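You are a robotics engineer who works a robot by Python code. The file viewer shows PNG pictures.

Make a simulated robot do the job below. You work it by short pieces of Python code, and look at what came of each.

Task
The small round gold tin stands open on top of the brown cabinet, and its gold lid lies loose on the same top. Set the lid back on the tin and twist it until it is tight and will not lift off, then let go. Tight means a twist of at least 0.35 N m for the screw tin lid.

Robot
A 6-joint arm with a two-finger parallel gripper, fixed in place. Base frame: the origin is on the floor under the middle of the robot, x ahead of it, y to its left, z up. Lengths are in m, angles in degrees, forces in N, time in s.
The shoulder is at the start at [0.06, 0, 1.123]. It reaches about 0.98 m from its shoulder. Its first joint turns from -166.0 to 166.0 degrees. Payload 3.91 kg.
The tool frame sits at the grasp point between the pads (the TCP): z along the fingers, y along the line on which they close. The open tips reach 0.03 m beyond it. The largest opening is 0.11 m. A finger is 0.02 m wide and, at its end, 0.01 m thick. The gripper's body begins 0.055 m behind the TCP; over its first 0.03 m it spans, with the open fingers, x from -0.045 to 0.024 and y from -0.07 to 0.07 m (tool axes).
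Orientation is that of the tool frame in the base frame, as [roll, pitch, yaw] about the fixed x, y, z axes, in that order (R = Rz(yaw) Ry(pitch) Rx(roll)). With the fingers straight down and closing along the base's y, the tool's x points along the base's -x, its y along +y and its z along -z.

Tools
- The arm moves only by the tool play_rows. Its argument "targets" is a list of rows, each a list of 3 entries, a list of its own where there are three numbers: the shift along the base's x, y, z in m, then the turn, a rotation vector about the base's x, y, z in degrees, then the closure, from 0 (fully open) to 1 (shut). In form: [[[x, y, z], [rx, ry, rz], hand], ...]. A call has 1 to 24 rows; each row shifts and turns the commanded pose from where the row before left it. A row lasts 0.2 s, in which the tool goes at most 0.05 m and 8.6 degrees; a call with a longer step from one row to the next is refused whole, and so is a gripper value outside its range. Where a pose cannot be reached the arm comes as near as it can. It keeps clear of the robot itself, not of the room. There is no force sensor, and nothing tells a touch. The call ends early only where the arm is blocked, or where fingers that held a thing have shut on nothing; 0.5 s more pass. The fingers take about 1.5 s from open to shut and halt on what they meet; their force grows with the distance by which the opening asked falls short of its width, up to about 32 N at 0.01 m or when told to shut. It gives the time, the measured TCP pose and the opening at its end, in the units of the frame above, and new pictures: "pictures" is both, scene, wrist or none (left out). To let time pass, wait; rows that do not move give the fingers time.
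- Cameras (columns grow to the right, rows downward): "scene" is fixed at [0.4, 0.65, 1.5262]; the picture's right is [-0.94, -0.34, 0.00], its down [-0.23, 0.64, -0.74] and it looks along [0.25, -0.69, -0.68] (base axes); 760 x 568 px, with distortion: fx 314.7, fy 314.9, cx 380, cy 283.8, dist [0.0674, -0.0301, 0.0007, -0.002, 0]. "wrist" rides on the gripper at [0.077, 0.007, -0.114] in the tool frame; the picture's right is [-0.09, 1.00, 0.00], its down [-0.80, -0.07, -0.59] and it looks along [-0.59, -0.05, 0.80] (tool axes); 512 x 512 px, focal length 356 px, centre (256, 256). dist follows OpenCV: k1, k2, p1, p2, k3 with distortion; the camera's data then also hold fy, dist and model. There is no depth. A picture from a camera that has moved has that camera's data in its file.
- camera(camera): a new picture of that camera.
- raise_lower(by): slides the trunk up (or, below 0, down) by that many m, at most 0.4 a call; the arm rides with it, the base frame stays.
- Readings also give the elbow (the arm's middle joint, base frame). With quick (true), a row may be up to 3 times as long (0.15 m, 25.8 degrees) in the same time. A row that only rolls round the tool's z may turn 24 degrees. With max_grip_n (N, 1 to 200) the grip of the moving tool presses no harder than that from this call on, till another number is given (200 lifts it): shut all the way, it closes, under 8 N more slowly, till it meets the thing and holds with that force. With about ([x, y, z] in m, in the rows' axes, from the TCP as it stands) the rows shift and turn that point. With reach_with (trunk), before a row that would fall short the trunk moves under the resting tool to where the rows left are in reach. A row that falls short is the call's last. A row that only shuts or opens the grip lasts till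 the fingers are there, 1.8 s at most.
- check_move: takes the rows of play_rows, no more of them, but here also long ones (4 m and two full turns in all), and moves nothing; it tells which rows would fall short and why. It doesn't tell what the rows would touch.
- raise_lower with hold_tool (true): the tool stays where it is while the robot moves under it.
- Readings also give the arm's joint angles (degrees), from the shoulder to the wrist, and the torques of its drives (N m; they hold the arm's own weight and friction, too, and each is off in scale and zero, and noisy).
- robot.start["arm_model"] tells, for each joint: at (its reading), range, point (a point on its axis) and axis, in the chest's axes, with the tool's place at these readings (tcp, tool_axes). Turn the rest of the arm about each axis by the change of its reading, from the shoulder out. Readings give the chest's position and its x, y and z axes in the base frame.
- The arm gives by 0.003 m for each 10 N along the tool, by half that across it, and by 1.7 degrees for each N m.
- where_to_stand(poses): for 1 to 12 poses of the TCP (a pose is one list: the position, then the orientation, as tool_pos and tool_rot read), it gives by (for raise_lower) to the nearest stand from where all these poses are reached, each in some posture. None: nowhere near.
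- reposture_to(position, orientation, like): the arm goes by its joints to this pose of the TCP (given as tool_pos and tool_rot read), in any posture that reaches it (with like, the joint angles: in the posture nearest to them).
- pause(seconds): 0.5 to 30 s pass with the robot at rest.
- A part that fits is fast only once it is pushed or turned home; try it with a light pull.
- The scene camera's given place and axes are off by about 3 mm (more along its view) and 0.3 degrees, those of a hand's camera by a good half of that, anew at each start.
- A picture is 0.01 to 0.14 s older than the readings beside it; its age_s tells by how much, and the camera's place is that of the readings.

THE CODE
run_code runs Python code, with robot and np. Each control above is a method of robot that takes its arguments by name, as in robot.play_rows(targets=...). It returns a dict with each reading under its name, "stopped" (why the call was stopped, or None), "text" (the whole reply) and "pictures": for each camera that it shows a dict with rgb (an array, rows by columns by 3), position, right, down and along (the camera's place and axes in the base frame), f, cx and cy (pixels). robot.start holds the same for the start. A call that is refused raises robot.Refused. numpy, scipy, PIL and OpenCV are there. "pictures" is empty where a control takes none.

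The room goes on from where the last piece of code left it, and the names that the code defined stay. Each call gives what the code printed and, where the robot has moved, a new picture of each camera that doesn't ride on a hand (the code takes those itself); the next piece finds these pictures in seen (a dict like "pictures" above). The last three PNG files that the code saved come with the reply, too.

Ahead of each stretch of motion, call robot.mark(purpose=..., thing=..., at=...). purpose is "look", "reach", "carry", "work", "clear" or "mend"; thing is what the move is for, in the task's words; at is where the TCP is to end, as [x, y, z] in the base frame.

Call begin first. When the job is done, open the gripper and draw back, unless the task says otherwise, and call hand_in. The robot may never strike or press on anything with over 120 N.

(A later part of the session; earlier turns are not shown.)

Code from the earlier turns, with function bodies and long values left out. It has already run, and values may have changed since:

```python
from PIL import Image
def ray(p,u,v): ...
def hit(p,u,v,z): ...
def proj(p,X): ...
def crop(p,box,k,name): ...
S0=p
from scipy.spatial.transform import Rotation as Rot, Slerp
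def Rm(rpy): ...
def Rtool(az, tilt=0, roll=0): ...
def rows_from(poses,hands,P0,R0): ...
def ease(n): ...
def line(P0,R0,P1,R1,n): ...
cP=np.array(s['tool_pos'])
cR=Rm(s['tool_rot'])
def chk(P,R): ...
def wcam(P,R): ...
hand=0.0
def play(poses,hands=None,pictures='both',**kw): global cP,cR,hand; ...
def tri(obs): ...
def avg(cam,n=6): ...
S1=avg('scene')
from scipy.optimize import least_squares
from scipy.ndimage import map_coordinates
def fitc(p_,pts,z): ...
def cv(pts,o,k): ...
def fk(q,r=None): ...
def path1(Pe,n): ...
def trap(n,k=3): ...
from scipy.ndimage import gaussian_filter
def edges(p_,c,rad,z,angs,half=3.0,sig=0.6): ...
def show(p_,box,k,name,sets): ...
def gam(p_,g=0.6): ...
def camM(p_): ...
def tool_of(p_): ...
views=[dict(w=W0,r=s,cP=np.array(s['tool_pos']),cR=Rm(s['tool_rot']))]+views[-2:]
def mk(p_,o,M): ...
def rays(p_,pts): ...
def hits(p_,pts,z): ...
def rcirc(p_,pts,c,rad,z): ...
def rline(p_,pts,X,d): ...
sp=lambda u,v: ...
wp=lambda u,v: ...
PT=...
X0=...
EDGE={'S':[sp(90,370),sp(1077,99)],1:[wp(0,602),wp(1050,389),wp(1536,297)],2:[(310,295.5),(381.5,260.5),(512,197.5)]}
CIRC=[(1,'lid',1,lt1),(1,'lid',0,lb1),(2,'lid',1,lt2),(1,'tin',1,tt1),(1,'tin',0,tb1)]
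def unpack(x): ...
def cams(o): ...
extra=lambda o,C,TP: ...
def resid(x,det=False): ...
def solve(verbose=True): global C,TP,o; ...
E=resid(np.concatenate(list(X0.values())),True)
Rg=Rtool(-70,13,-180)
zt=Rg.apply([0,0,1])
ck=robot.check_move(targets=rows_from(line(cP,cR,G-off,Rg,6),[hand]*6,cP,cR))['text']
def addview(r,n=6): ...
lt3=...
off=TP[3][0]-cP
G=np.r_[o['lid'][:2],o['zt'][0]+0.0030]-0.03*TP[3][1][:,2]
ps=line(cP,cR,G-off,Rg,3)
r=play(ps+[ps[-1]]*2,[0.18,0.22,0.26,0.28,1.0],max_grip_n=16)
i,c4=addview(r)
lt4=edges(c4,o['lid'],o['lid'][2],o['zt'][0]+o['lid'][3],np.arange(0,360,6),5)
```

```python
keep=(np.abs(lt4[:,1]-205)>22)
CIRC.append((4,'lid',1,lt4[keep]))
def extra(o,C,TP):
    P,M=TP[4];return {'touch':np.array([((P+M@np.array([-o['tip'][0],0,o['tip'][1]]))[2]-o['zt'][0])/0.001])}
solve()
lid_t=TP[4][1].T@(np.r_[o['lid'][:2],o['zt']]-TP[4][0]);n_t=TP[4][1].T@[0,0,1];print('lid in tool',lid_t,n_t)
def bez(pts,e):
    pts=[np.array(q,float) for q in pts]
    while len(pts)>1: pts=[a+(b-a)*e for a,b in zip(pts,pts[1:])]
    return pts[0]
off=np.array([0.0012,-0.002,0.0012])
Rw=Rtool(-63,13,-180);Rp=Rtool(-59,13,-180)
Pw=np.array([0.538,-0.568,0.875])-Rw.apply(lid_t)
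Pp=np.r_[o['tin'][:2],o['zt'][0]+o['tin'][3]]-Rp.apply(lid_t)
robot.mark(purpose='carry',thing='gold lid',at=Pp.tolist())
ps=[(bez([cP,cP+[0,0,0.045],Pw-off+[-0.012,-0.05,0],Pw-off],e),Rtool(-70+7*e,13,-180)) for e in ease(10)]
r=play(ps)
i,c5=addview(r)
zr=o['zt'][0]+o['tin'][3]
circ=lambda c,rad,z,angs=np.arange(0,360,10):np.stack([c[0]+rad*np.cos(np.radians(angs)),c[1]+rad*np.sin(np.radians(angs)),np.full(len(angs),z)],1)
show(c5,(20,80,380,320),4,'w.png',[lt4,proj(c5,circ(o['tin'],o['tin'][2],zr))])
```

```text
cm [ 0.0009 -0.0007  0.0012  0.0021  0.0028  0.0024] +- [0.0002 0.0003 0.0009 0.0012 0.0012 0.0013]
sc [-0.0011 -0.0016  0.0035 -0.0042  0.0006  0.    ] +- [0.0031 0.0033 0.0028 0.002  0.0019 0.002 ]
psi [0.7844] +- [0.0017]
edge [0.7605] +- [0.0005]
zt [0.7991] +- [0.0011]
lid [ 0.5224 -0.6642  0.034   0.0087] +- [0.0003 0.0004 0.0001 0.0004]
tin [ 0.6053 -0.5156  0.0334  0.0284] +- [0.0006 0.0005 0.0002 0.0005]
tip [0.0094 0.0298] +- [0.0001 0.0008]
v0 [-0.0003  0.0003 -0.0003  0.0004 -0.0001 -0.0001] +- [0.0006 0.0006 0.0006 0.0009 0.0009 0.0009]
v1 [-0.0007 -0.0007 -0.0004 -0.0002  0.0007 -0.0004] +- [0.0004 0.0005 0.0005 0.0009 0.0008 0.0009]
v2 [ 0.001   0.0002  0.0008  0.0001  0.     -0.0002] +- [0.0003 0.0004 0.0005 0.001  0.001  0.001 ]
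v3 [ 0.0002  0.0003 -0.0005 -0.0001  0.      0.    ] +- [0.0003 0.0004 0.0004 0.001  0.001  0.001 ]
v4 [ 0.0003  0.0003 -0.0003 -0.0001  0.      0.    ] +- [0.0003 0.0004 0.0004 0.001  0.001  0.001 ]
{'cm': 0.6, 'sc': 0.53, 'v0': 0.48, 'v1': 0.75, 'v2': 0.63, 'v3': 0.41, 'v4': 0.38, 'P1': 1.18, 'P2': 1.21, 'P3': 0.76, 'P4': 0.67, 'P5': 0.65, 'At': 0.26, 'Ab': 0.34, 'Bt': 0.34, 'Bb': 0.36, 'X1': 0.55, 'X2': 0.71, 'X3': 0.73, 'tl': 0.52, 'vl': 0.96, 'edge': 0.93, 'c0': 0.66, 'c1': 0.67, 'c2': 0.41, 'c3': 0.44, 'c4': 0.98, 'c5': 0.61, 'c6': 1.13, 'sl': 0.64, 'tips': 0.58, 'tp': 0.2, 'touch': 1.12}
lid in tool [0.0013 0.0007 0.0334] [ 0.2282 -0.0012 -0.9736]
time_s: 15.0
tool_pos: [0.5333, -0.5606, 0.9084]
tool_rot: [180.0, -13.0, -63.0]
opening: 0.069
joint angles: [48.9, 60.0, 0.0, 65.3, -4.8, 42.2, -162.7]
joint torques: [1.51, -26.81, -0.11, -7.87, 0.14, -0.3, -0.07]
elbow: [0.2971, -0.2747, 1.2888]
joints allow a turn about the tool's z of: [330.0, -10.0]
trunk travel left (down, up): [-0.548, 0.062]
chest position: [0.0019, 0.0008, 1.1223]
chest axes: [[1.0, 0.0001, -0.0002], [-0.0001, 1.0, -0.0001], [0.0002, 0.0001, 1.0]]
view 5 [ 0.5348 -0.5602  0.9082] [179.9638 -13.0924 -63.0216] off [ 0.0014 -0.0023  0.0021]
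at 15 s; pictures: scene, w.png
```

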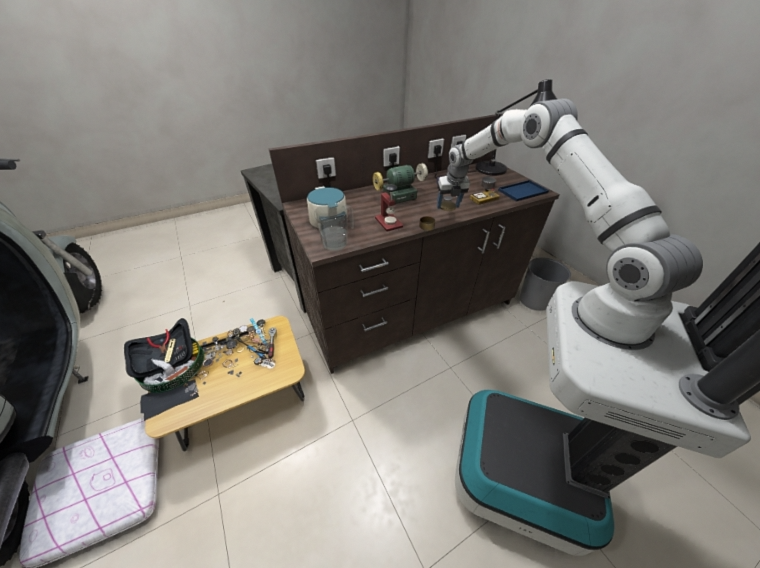

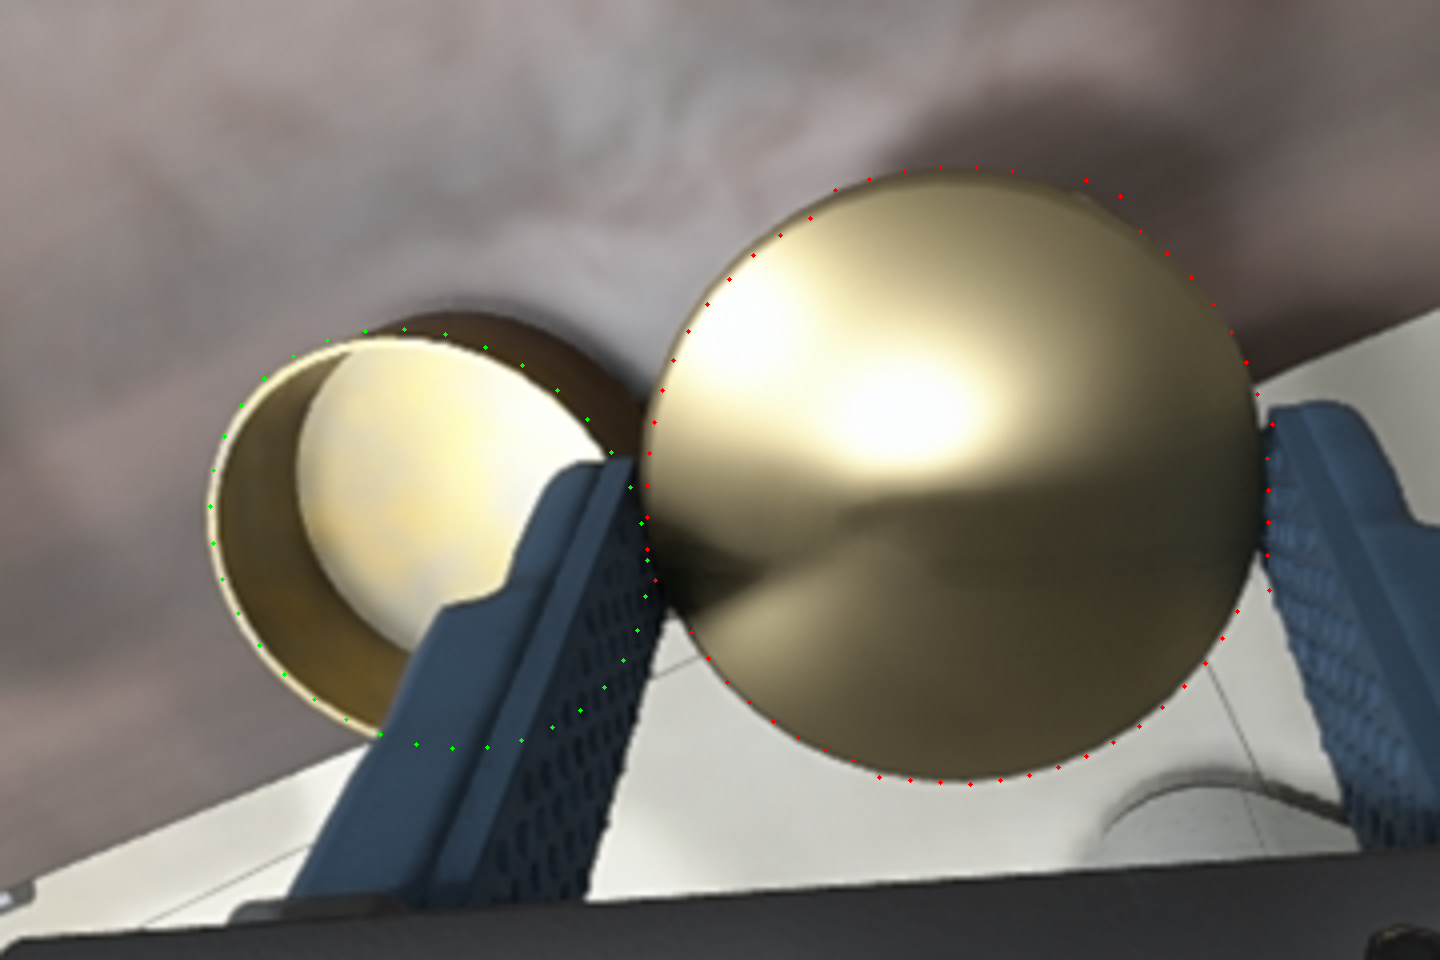

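```python
tt5=cv([(207,507),(211,462),(225,424),(255,385),(300,354),(350,338),(400,336),(450,343),(510,366),(560,403),(603,450),(210,560),(232,620),(270,675),(320,716),(368,738)],(20,80),4)
tb5=cv([(400,320),(440,311),(480,312),(530,325),(580,352),(630,395)],(20,80),4)
CIRC+= [(5,'tin',1,tt5),(5,'tin',0,tb5)]
def edgeline(p_,a,b,n=8,half=3):
    img=gaussian_filter(p_['rgb'].astype(float).mean(2),0.6);a=np.array(a,float);b=np.array(b,float);t_=(b-a)/np.linalg.norm(b-a);nn=np.array([t_[1],-t_[0]]);out=[]
    for e in np.linspace(0,1,n):
        ts=np.arange(-half,half+.01,.1);q=a+(b-a)*e+ts[:,None]*nn
        g=np.abs(np.gradient(map_coordinates(img,[q[:,1]-.5,q[:,0]-.5],order=3,prefilter=False)));out.append(q[g.argmax()])
    return np.array(out)
EDGE[5]=np.r_[edgeline(c5,(20+50/4,80+870/4),(20+350/4,80+750/4),3),edgeline(c5,(20+1275/4,80+375/4),(20+1435/4,80+310/4),2)]
solve()
cT=C['T']
def lidfit(p_,pts):
    X=[]
    d=rays(cT,pts);c=lid_t+n_t*o['lid'][3];X=cT['position']+d*(((c-cT['position'])@n_t)/(d@n_t))[:,None]
    e1=np.cross([0,1,0],n_t);e1/=np.linalg.norm(e1);e2=np.cross(n_t,e1);Y=np.stack([(X-c)@e1,(X-c)@e2],1)
    f=least_squares(lambda a:np.linalg.norm(Y-a[:2],axis=1)-a[2],[0,0,0.03],loss='soft_l1',f_scale=0.0002);return f.x
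lc=TP[5][0]+TP[5][1]@lid_t
lt5=edges(C[5],lc,o['lid'][2],lc[2]+o['lid'][3],np.arange(0,360,6),4);lt5=lt5[np.abs(lt5[:,1]-205)>22]
print(lidfit(c4,lt4[keep]),lidfit(c5,lt5))
a=np.array(Image.fromarray(c4['rgb']).crop((170,110,350,290)).resize((900,900),Image.BICUBIC));b=np.array(Image.fromarray(c5['rgb']).crop((170,110,350,290)).resize((900,900),Image.BICUBIC))
Image.fromarray(np.hstack([a,b])).save('a.png')
show(C[5],(60,145,200,280),8,'w.png',[tt5,proj(C[5],circ(o['tin'],o['tin'][2],o['zt'][0]+o['tin'][3])),proj(C[5],circ(o['tin'],o['tin'][2],o['zt'][0]))])
crop(avg('scene'),(405,175,480,240),14,'b.png')
```

```text
cm [ 0.0009 -0.0008  0.0011  0.0016  0.0032  0.0021] +- [0.0002 0.0002 0.0009 0.0012 0.0012 0.0013]
sc [-0.0011 -0.0014  0.004  -0.0039  0.0007  0.0001] +- [0.003  0.0033 0.0028 0.0019 0.0019 0.002 ]
psi [0.7841] +- [0.0016]
edge [0.7607] +- [0.0004]
zt [0.7992] +- [0.0011]
lid [ 0.5225 -0.6641  0.0341  0.0084] +- [0.0003 0.0004 0.0001 0.0004]
tin [ 0.6051 -0.5151  0.0334  0.0287] +- [0.0004 0.0004 0.0001 0.0004]
tip [0.0094 0.0298] +- [0.0001 0.0008]
v0 [-0.0002  0.0002 -0.0003  0.0003 -0.0003 -0.0001] +- [0.0006 0.0006 0.0006 0.0009 0.0009 0.0009]
v1 [-0.0007 -0.0004 -0.0003 -0.0005  0.0009 -0.0002] +- [0.0004 0.0005 0.0005 0.0009 0.0008 0.0009]
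v2 [ 0.0011  0.0002  0.0007  0.0001 -0.0001 -0.0001] +- [0.0003 0.0003 0.0005 0.001  0.001  0.001 ]
v3 [ 0.0003  0.0004 -0.0005 -0.      0.      0.    ] +- [0.0003 0.0003 0.0004 0.001  0.001  0.001 ]
v4 [ 0.0004  0.0003 -0.0003 -0.0001  0.      0.    ] +- [0.0003 0.0003 0.0004 0.001  0.001  0.001 ]
v5 [-0.0008 -0.0005 -0.     -0.0005  0.0003 -0.0003] +- [0.0004 0.0004 0.0005 0.001  0.001  0.0009]
{'cm': 0.59, 'sc': 0.55, 'v0': 0.48, 'v1': 0.75, 'v2': 0.67, 'v3': 0.45, 'v4': 0.39, 'v5': 0.55, 'P1': 1.17, 'P2': 1.21, 'P3': 0.78, 'P4': 0.61, 'P5': 0.57, 'At': 0.25, 'Ab': 0.29, 'Bt': 0.33, 'Bb': 0.34, 'X1': 0.56, 'X2': 0.73, 'X3': 0.78, 'tl': 0.51, 'vl': 1.02, 'edge': 1.01, 'c0': 0.64, 'c1': 0.6, 'c2': 0.41, 'c3': 0.53, 'c4': 0.95, 'c5': 0.61, 'c6': 1.13, 'c7': 0.75, 'c8': 1.05, 'sl': 0.63, 'tips': 0.58, 'tp': 0.2, 'touch': 1.06}
[ 0.0002 -0.0002  0.0339] [ 0.0003 -0.0007  0.0338]
at 15 s; pictures: a.png, w.png, b.png
```

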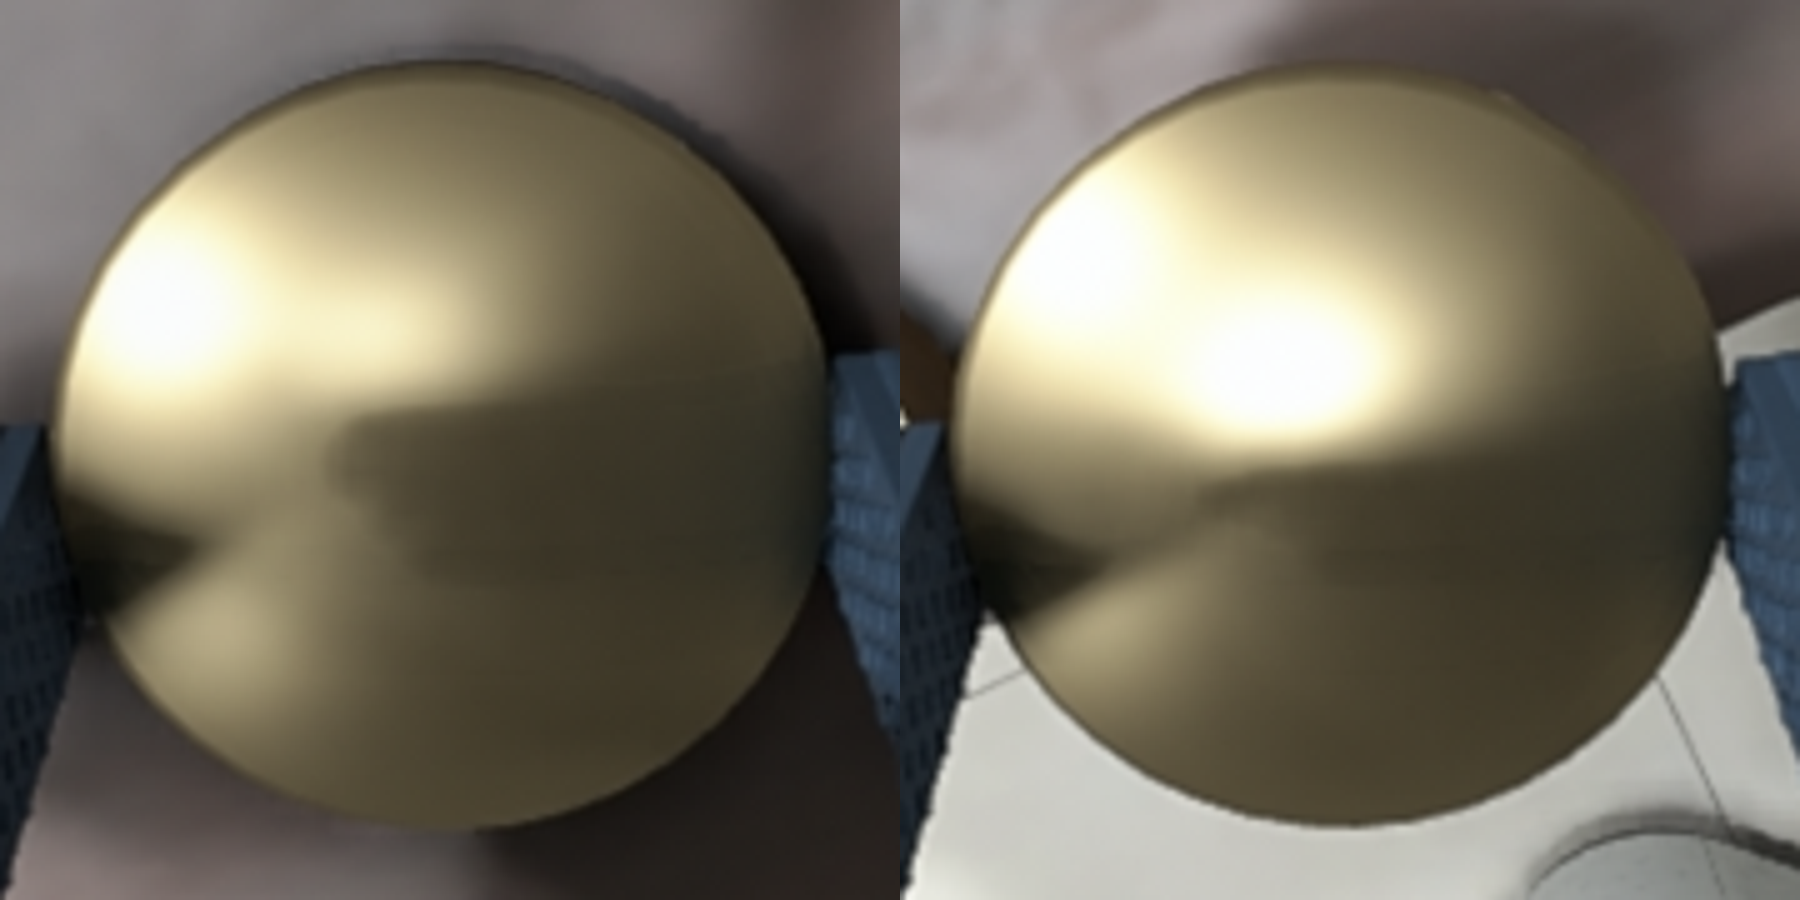

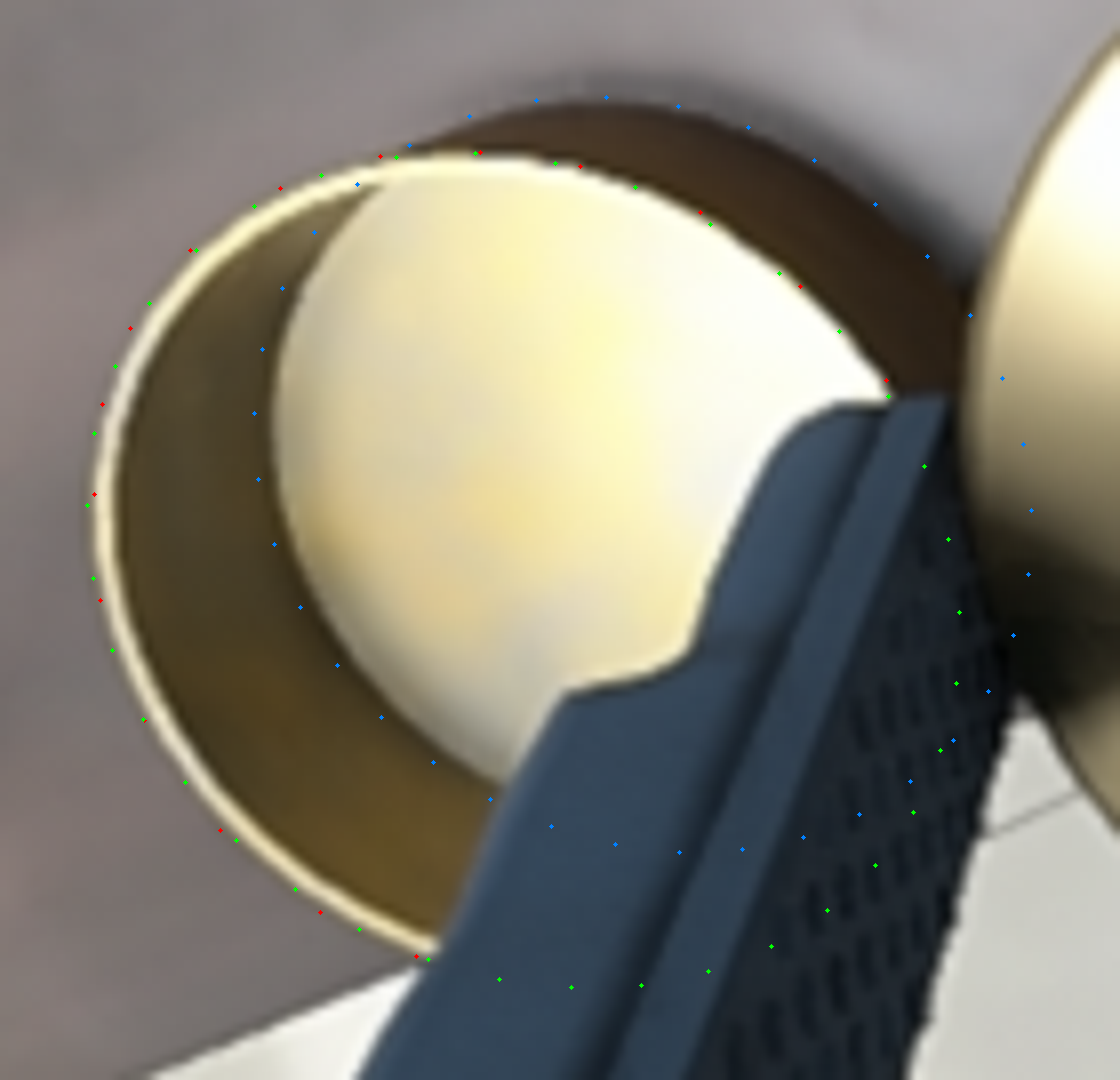

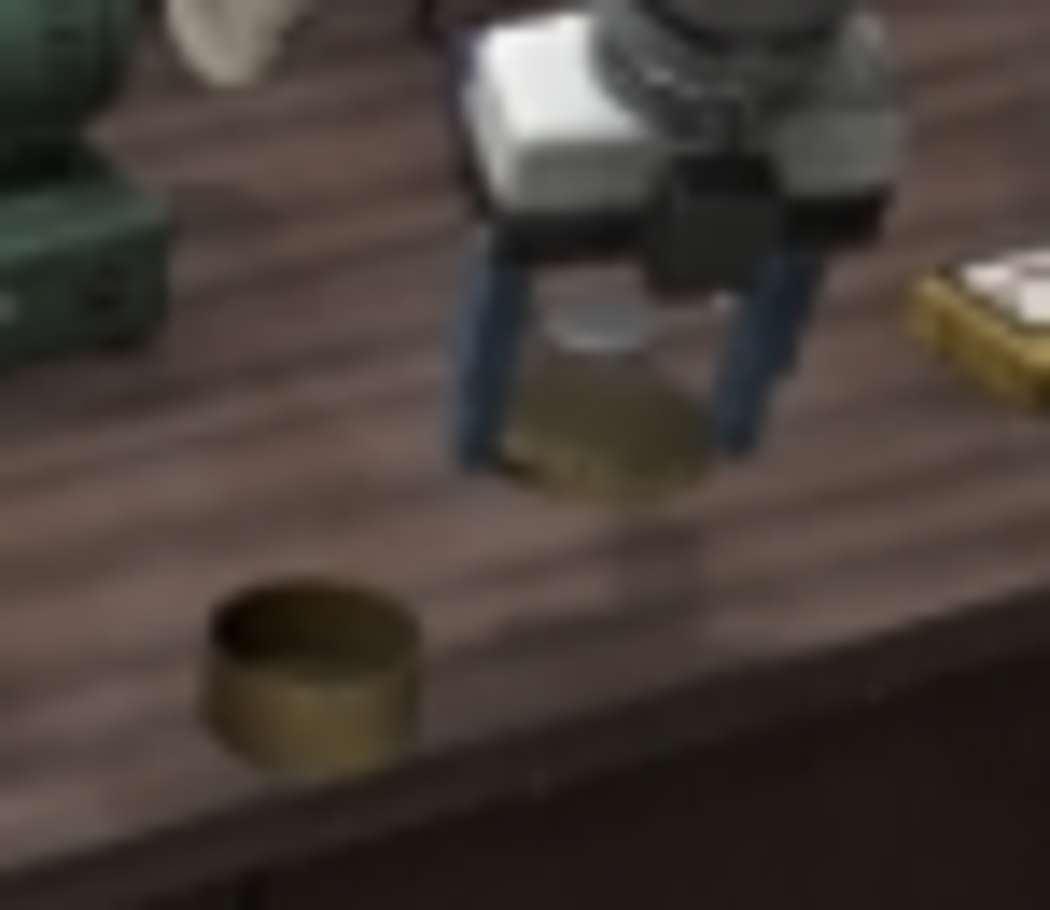

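```python
lid_t=TP[4][1].T@(np.r_[o['lid'][:2],o['zt']]-TP[4][0]);lid_t[1]=0.0002;print(lid_t)
off=TP[5][0]-cP
zr=o['zt'][0]+o['tin'][3]
Rp=Rtool(-59,13.1,-180)
Pp=np.r_[o['tin'][:2],zr]-Rp.apply(lid_t)
Ph=Pp+[0,0,0.006]-off
robot.mark(purpose='carry',thing='gold lid',at=Pp.tolist())
ps=[(bez([cP,cP+[0.035,0.025,0],Ph+[0,0,0.03],Ph],e),Rtool(-63+4*e,13+0.1*e,-180)) for e in ease(9)]
r=play(ps)
i,c6=addview(r)
crop(c6,(0,0,512,320),3,'w.png')
S6=avg('scene');crop(S6,(395,180,470,245),14,'b.png')
```

```text
[0.0012 0.0002 0.0334]
time_s: 17.3
tool_pos: [0.602, -0.507, 0.8646]
tool_rot: [179.9, -13.1, -59.1]
opening: 0.069
joint angles: [42.0, 65.1, 0.0, 61.7, -5.9, 40.7, -159.0]
joint torques: [1.41, -27.14, -0.28, -7.01, 0.15, -0.34, -0.01]
elbow: [0.3414, -0.2531, 1.2593]
joints allow a turn about the tool's z of: [330.0, -10.0]
trunk travel left (down, up): [-0.548, 0.062]
chest position: [0.0019, 0.0007, 1.1223]
chest axes: [[1.0, 0.0001, -0.0002], [-0.0001, 1.0, 0.0], [0.0002, 0.0, 1.0]]
view 6 [ 0.6019 -0.5075  0.8652] [-179.973   -13.2374  -59.0673] off [ 0.0017 -0.0029  0.0011]
at 17 s; pictures: scene, w.png, b.png
```

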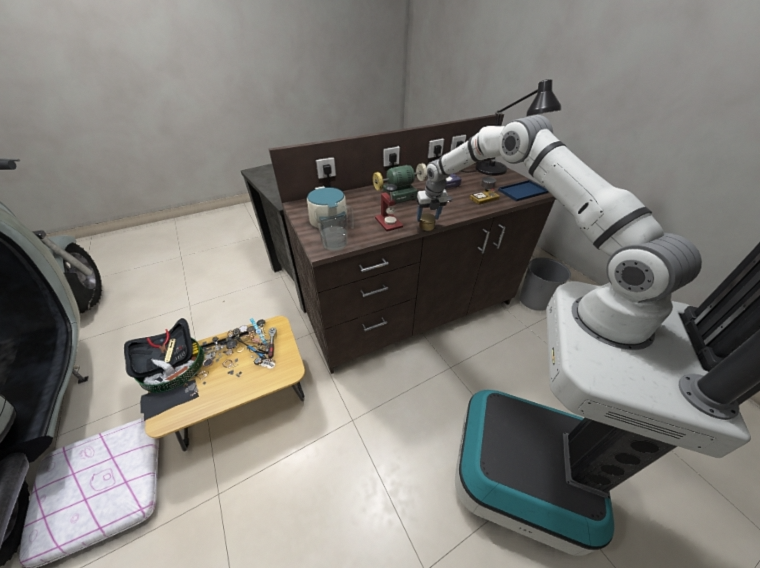

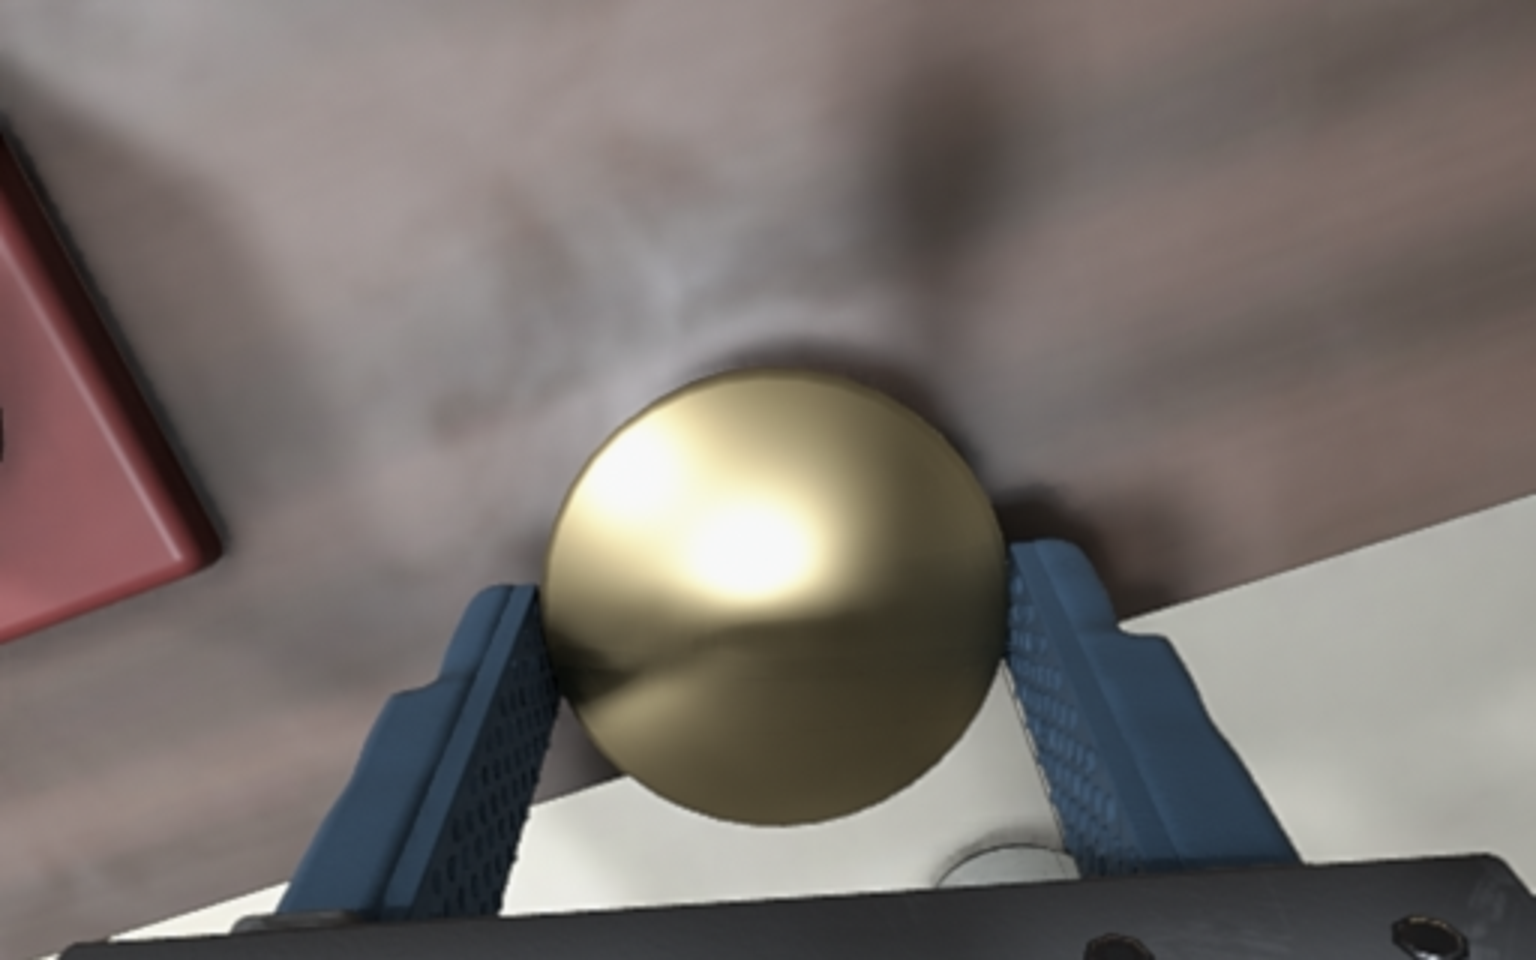

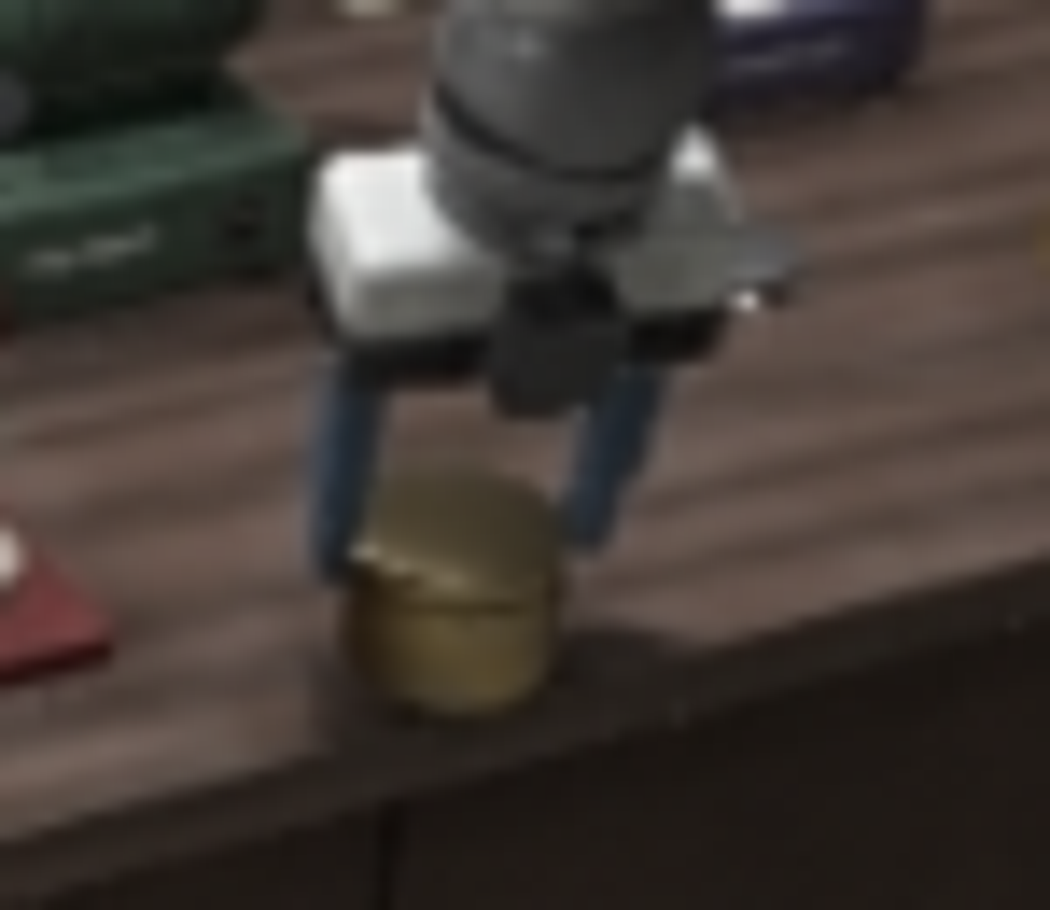

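```python
EDGE[6]=np.r_[edgeline(c6,wp(130,931),wp(270,887),2),edgeline(c6,wp(545,803),wp(610,781),2),edgeline(c6,wp(1150,612),wp(1525,496),3)]
import io,contextlib
def qsolve():
    with contextlib.redirect_stdout(io.StringIO()): solve()
    print('zt',o['zt'],'tin',o['tin'],'lid',o['lid'])
qsolve()
lc=TP[6][0]+TP[6][1]@lid_t;zr=o['zt'][0]+o['tin'][3];print('lid bottom',lc,'rim',zr,'normal',TP[6][1]@n_t,o['v6'])
base6=r
def wrench(r,b):
    P,R,ax,pt=fk(r['joint angles'],r);tip=P+R.apply([0,0,0.03])
    J=np.array([np.cross(ax[i],tip-pt[i]) for i in range(7)]);dt=np.array(r['joint torques'])-np.array(b['joint torques'])
    print('dtau',dt,'Fz by j2,j4',(-dt[[1,3]]/J[[1,3],2]).round(1),'F',np.linalg.lstsq(-J[[0,1,3,4,5]]/np.array([.5,.6,.5,.15,.15])[:,None],dt[[0,1,3,4,5]]/np.array([.5,.6,.5,.15,.15]),rcond=None)[0].round(1))
d=np.r_[o['tin'][:2],zr-0.005]-lc;print(d)
if np.linalg.norm(d[:2])<0.002:
    robot.mark(purpose='carry',thing='gold lid',at=(TP[6][0]+d).tolist())
    ps=[(cP+d*[1,1,e],cR) for e in (0.2,0.45,0.65,0.85,1)]
    r=play(ps);wrench(r,base6)
    i,c7=addview(r)
    show(c7,(100,80,420,320),4,'w.png',[lt5])
    S7=avg('scene');crop(S7,(395,180,470,245),14,'b.png')
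```

```text
zt [0.7992] tin [ 0.6051 -0.515   0.0334  0.0287] lid [ 0.5226 -0.6641  0.0341  0.0084]
lid bottom [ 0.6063 -0.515   0.8328] rim 0.8278788161781933 normal [0.0004 0.0012 1.    ] [-0.      0.0002 -0.0001 -0.0001  0.0002 -0.0006]
[-0.0012 -0.     -0.01  ]
time_s: 18.7
tool_pos: [0.6024, -0.5055, 0.8548]
tool_rot: [179.8, -13.1, -59.1]
opening: 0.069
joint angles: [42.0, 66.0, 0.0, 61.6, -6.0, 40.1, -158.7]
joint torques: [1.21, -26.02, -0.21, -6.51, 0.26, -0.28, -0.06]
elbow: [0.3465, -0.2561, 1.2475]
joints allow a turn about the tool's z of: [330.0, -10.0]
trunk travel left (down, up): [-0.548, 0.062]
chest position: [0.0019, 0.0007, 1.1222]
chest axes: [[1.0, 0.0001, -0.0002], [-0.0001, 1.0, 0.0], [0.0002, 0.0, 1.0]]
dtau [-0.2   1.12  0.07  0.5   0.11  0.06 -0.05] Fz by j2,j4 [1.5 1.4] F [-0.3 -0.2  1.5]
view 7 [ 0.6019 -0.5061  0.8559] [179.9009 -13.1    -58.985 ] off [ 0.0028 -0.0015  0.0018]
at 19 s; pictures: scene, w.png, b.png
```

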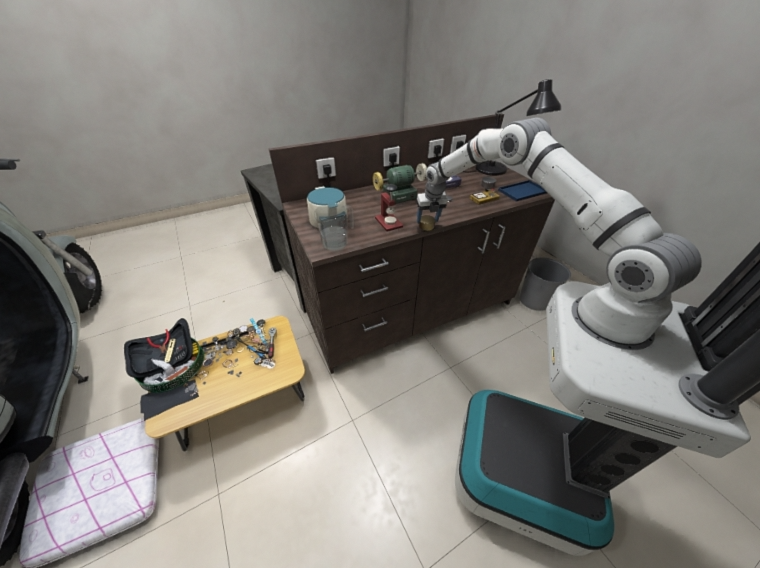

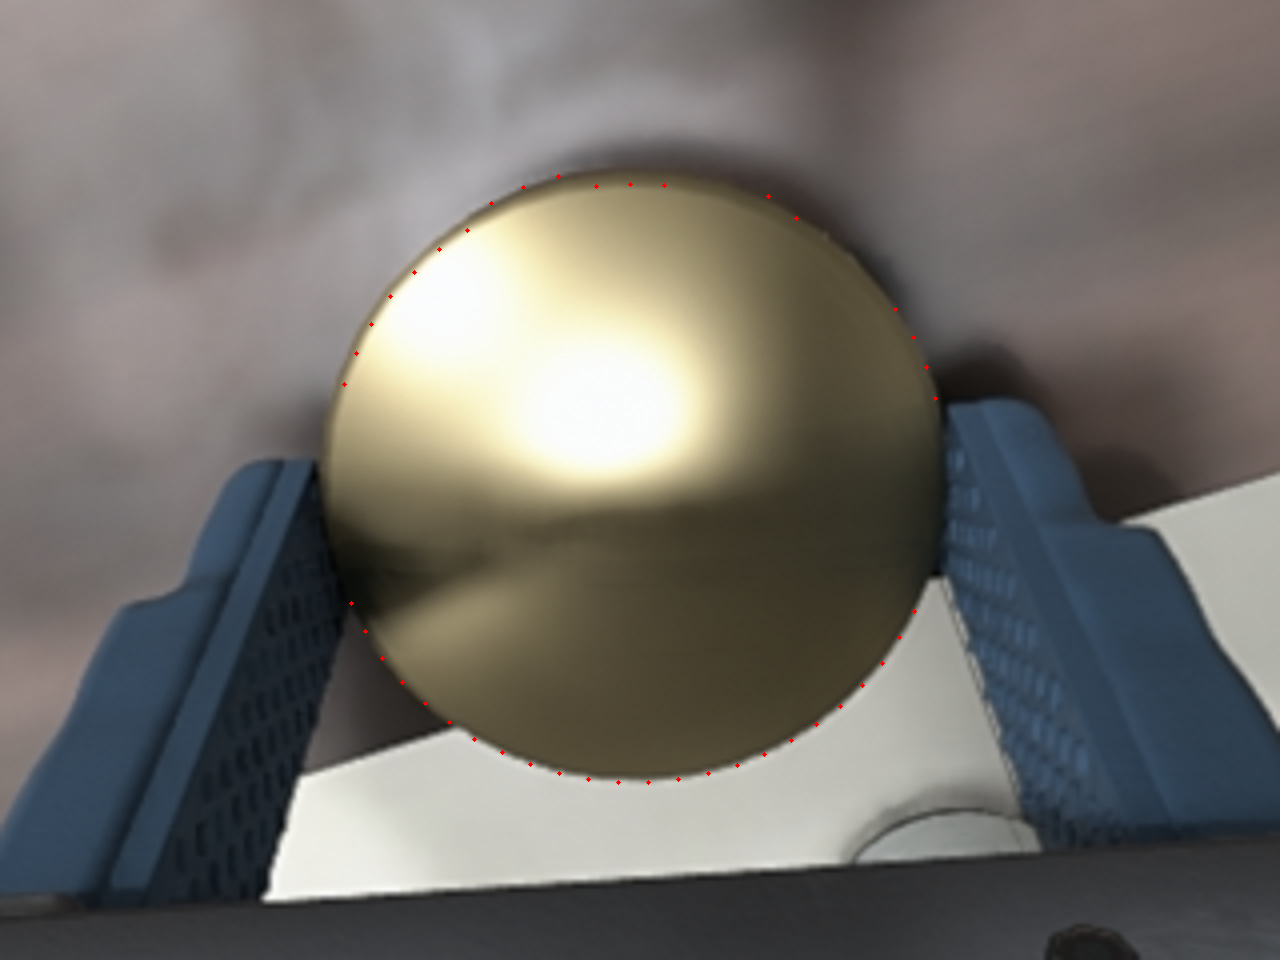

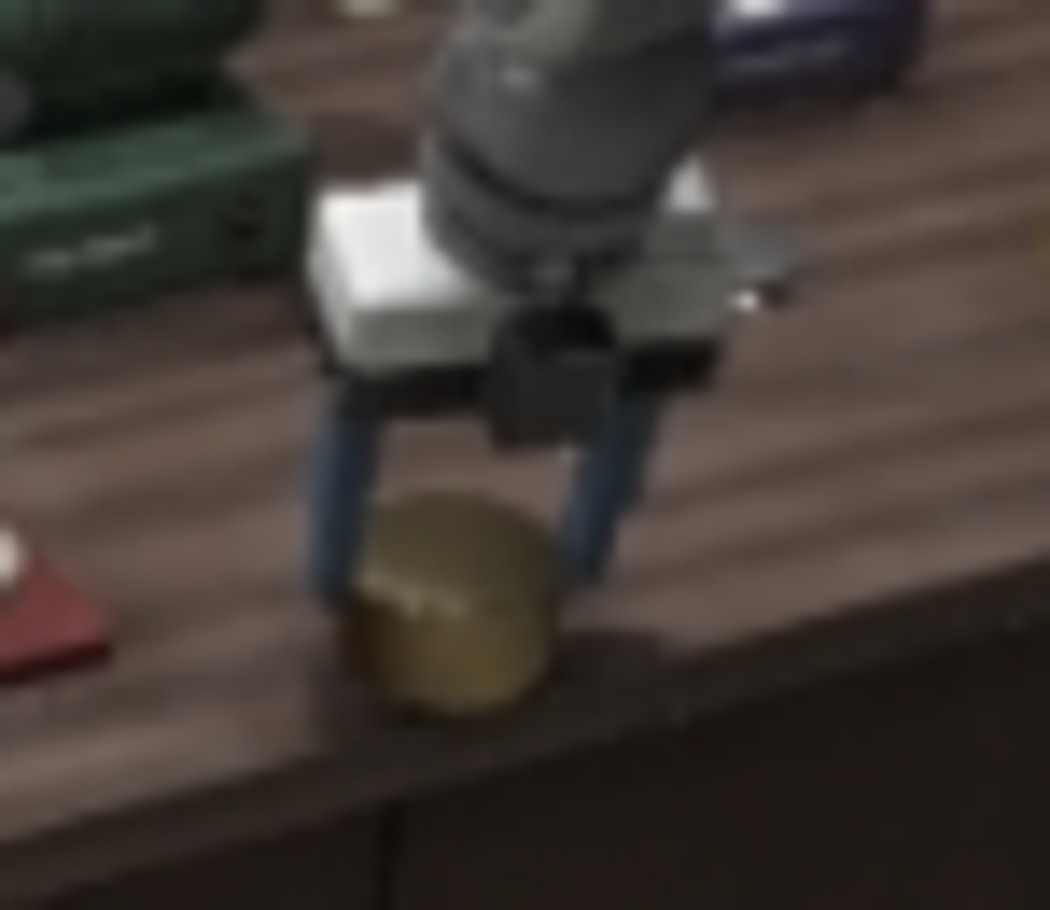

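```python
def autoedge(c_,us):
    ps_=o['psi'][0];ea=np.array([np.cos(ps_),np.sin(ps_),0]);eb=np.array([np.sin(ps_),-np.cos(ps_),0])
    a0=o['tin'][:2]@ea[:2]
    q=proj(c_,np.array([o['edge'][0]*eb+(a0+t)*ea+[0,0,o['zt'][0]] for t in (-0.05,0.05)]))
    f=lambda u:(u,q[0,1]+(u-q[0,0])*(q[1,1]-q[0,1])/(q[1,0]-q[0,0]))
    return np.concatenate([edgeline(c_,f(a),f(b),2,5) for a,b in us])
EDGE[7]=autoedge(c7,[(55,85),(182,205),(400,500)])
def redline(c_):
    ok=[]
    img=gaussian_filter(c_['rgb'].astype(float),(0.8,0.8,0))[...,1]
    for v in range(110,180,10):
        red=(c_['rgb'][v,:90,0].astype(int)-c_['rgb'][v,:90,1])>35
        g=np.where(red,img[v,:90],0);u=g.argmax()
        if 2<u<88: a,b,c=img[v,u-1:u+2];ok.append((u+.5+.5*(a-c)/(a-2*b+c),v+.5))
    return np.array(ok)
qsolve()
for i_ in (6,7):
    h=hits(C[i_],redline(C[i_]),0.81);print(i_,TP[i_][0],TP[i_][0]+TP[i_][1]@lid_t,(h[:,:2]@[.7071,.7071]).round(4))
ctr=TP[7][0]+TP[7][1]@lid_t
def swing(ctr_rel,angs,dzs):
    c=cP+ctr_rel
    return [(c-Rot.from_euler('z',a,degrees=True).apply(ctr_rel)+[0,0,dz],Rot.from_euler('z',a,degrees=True)*cR) for a,dz in zip(angs,dzs)]
e=trap(11,3)
ps=swing(cR.apply(lid_t),np.r_[0,-70*e],np.r_[-0.002,-0.004-0.0005*e])
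print(robot.check_move(targets=rows_from(ps,[1]*len(ps),cP,cR))['text'])
print(chk([0.604,-0.513,0.85],Rtool(-52,0,-180)))
Image.fromarray(np.hstack([np.array(Image.fromarray(gam(x)['rgb']).crop((412,205,444,237)).resize((512,512),Image.BICUBIC)) for x in (S1,S6,S7)])).save('a.png')
crop(S0,(590,110,700,240),8,'b.png')
```

```text
zt [0.7992] tin [ 0.605  -0.5149  0.0333  0.0287] lid [ 0.5226 -0.6641  0.0341  0.0083]
6 [ 0.6018 -0.5072  0.8651] [ 0.6062 -0.5149  0.8329] [0.1634 0.1634 0.1633 0.1633 0.1633 0.1633 0.1633]
7 [ 0.6022 -0.5062  0.8555] [ 0.6065 -0.5138  0.8233] [0.1639 0.1639 0.1639 0.1638 0.1638 0.1638]
every row is in reach
every row is in reach
at 19 s; pictures: scene, a.png, b.png
```

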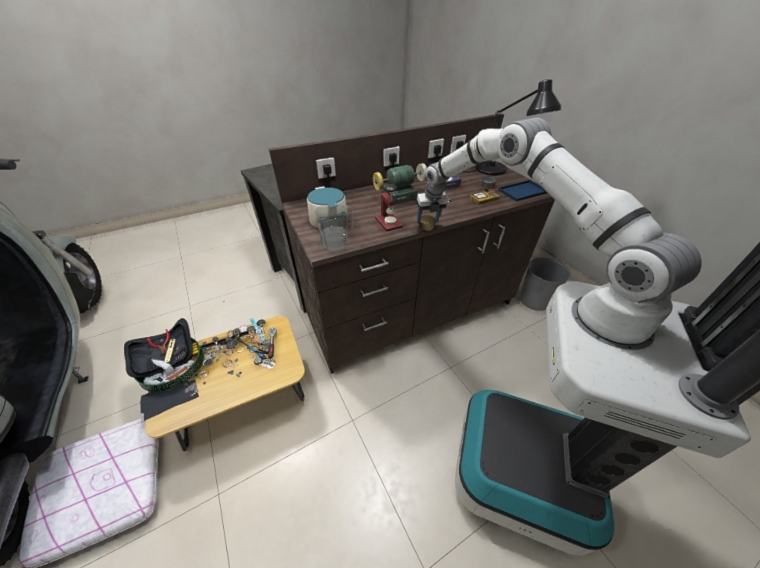

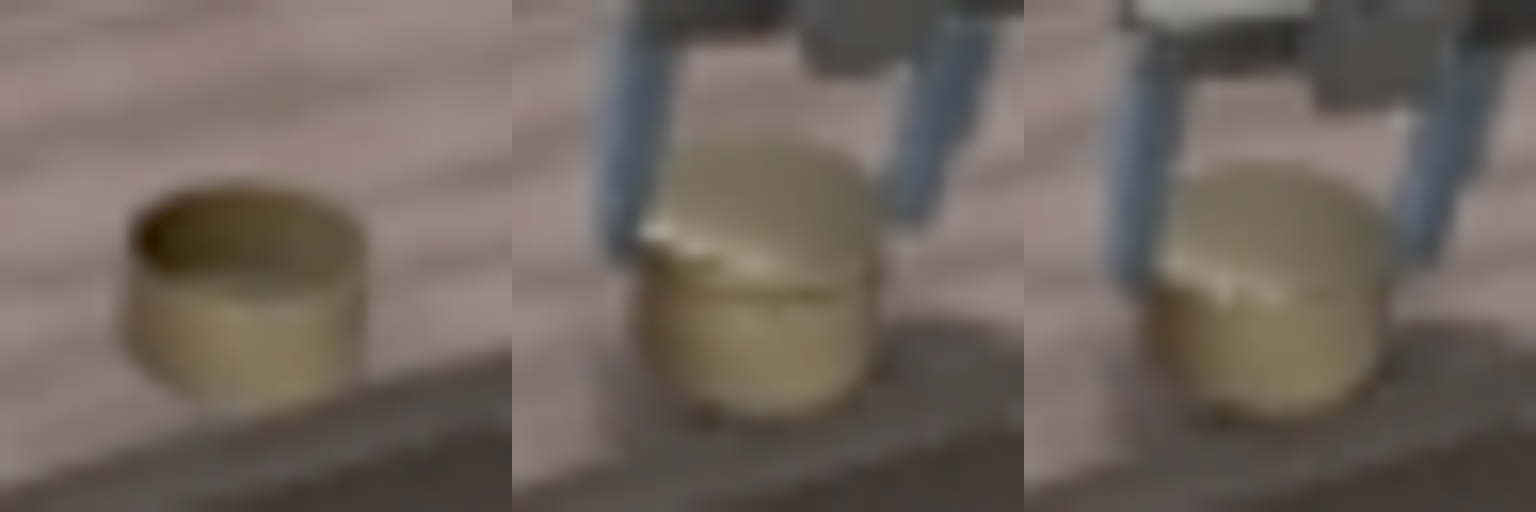

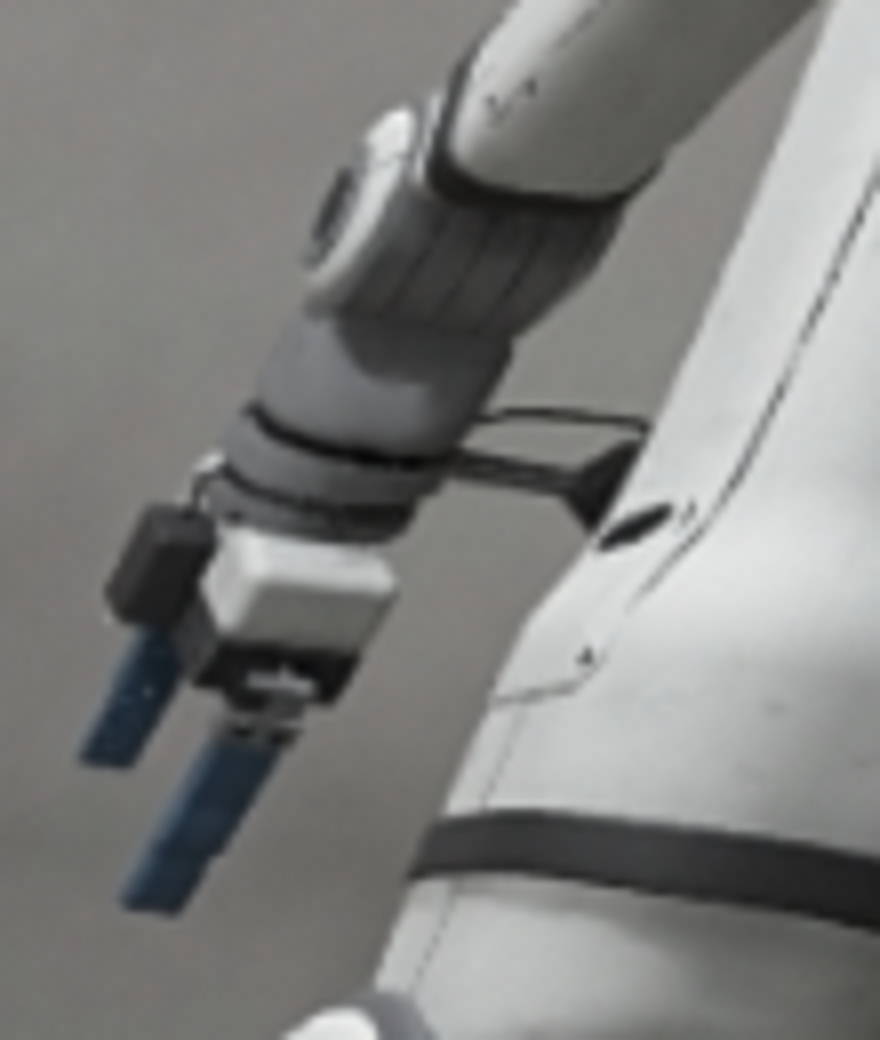

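```python
base7=r
robot.mark(purpose='work',thing='gold lid',at=(ps[-1][0]+TP[7][0]-cP).tolist())
r=play(ps,max_grip_n=200);wrench(r,base6)
i,c8=addview(r)
print('lid',c8['position'],cams({k:np.array(v) for k,v in X0.items()})[1][8][0]+cams({k:np.array(v) for k,v in X0.items()})[1][8][1]@lid_t)
show(c8,(0,0,512,320),3,'w.png',[lt5])
S8=avg('scene');crop(S8,(370,160,470,245),11,'b.png')
```

```text
time_s: 21.4
tool_pos: [0.6108, -0.5075, 0.8537]
tool_rot: [-179.9, -13.6, -128.8]
opening: 0.0684
joint angles: [39.0, 76.5, 0.0, 39.1, -14.9, 65.0, -83.8]
joint torques: [0.28, -22.9, -0.3, -4.51, 0.43, -0.52, 0.08]
elbow: [0.3681, -0.2516, 1.1794]
joints allow a turn about the tool's z of: [250.0, -80.0]
trunk travel left (down, up): [-0.548, 0.062]
chest position: [0.0012, 0.0011, 1.1223]
chest axes: [[1.0, 0.0, 0.0005], [0.0, 1.0, -0.0004], [-0.0005, 0.0004, 1.0]]
dtau [-1.13  4.24 -0.02  2.5   0.28 -0.18  0.09] Fz by j2,j4 [5.7 7.1] F [-0.8 -0.3  6.1]
view 8 [ 0.6111 -0.507   0.8533] [-179.9259  -13.5298 -128.7775] off [ 0.002  -0.0015  0.0037]
lid [ 0.5757 -0.5415  0.9815] [ 0.6053 -0.514   0.8212]
at 21 s; pictures: scene, w.png, b.png
```

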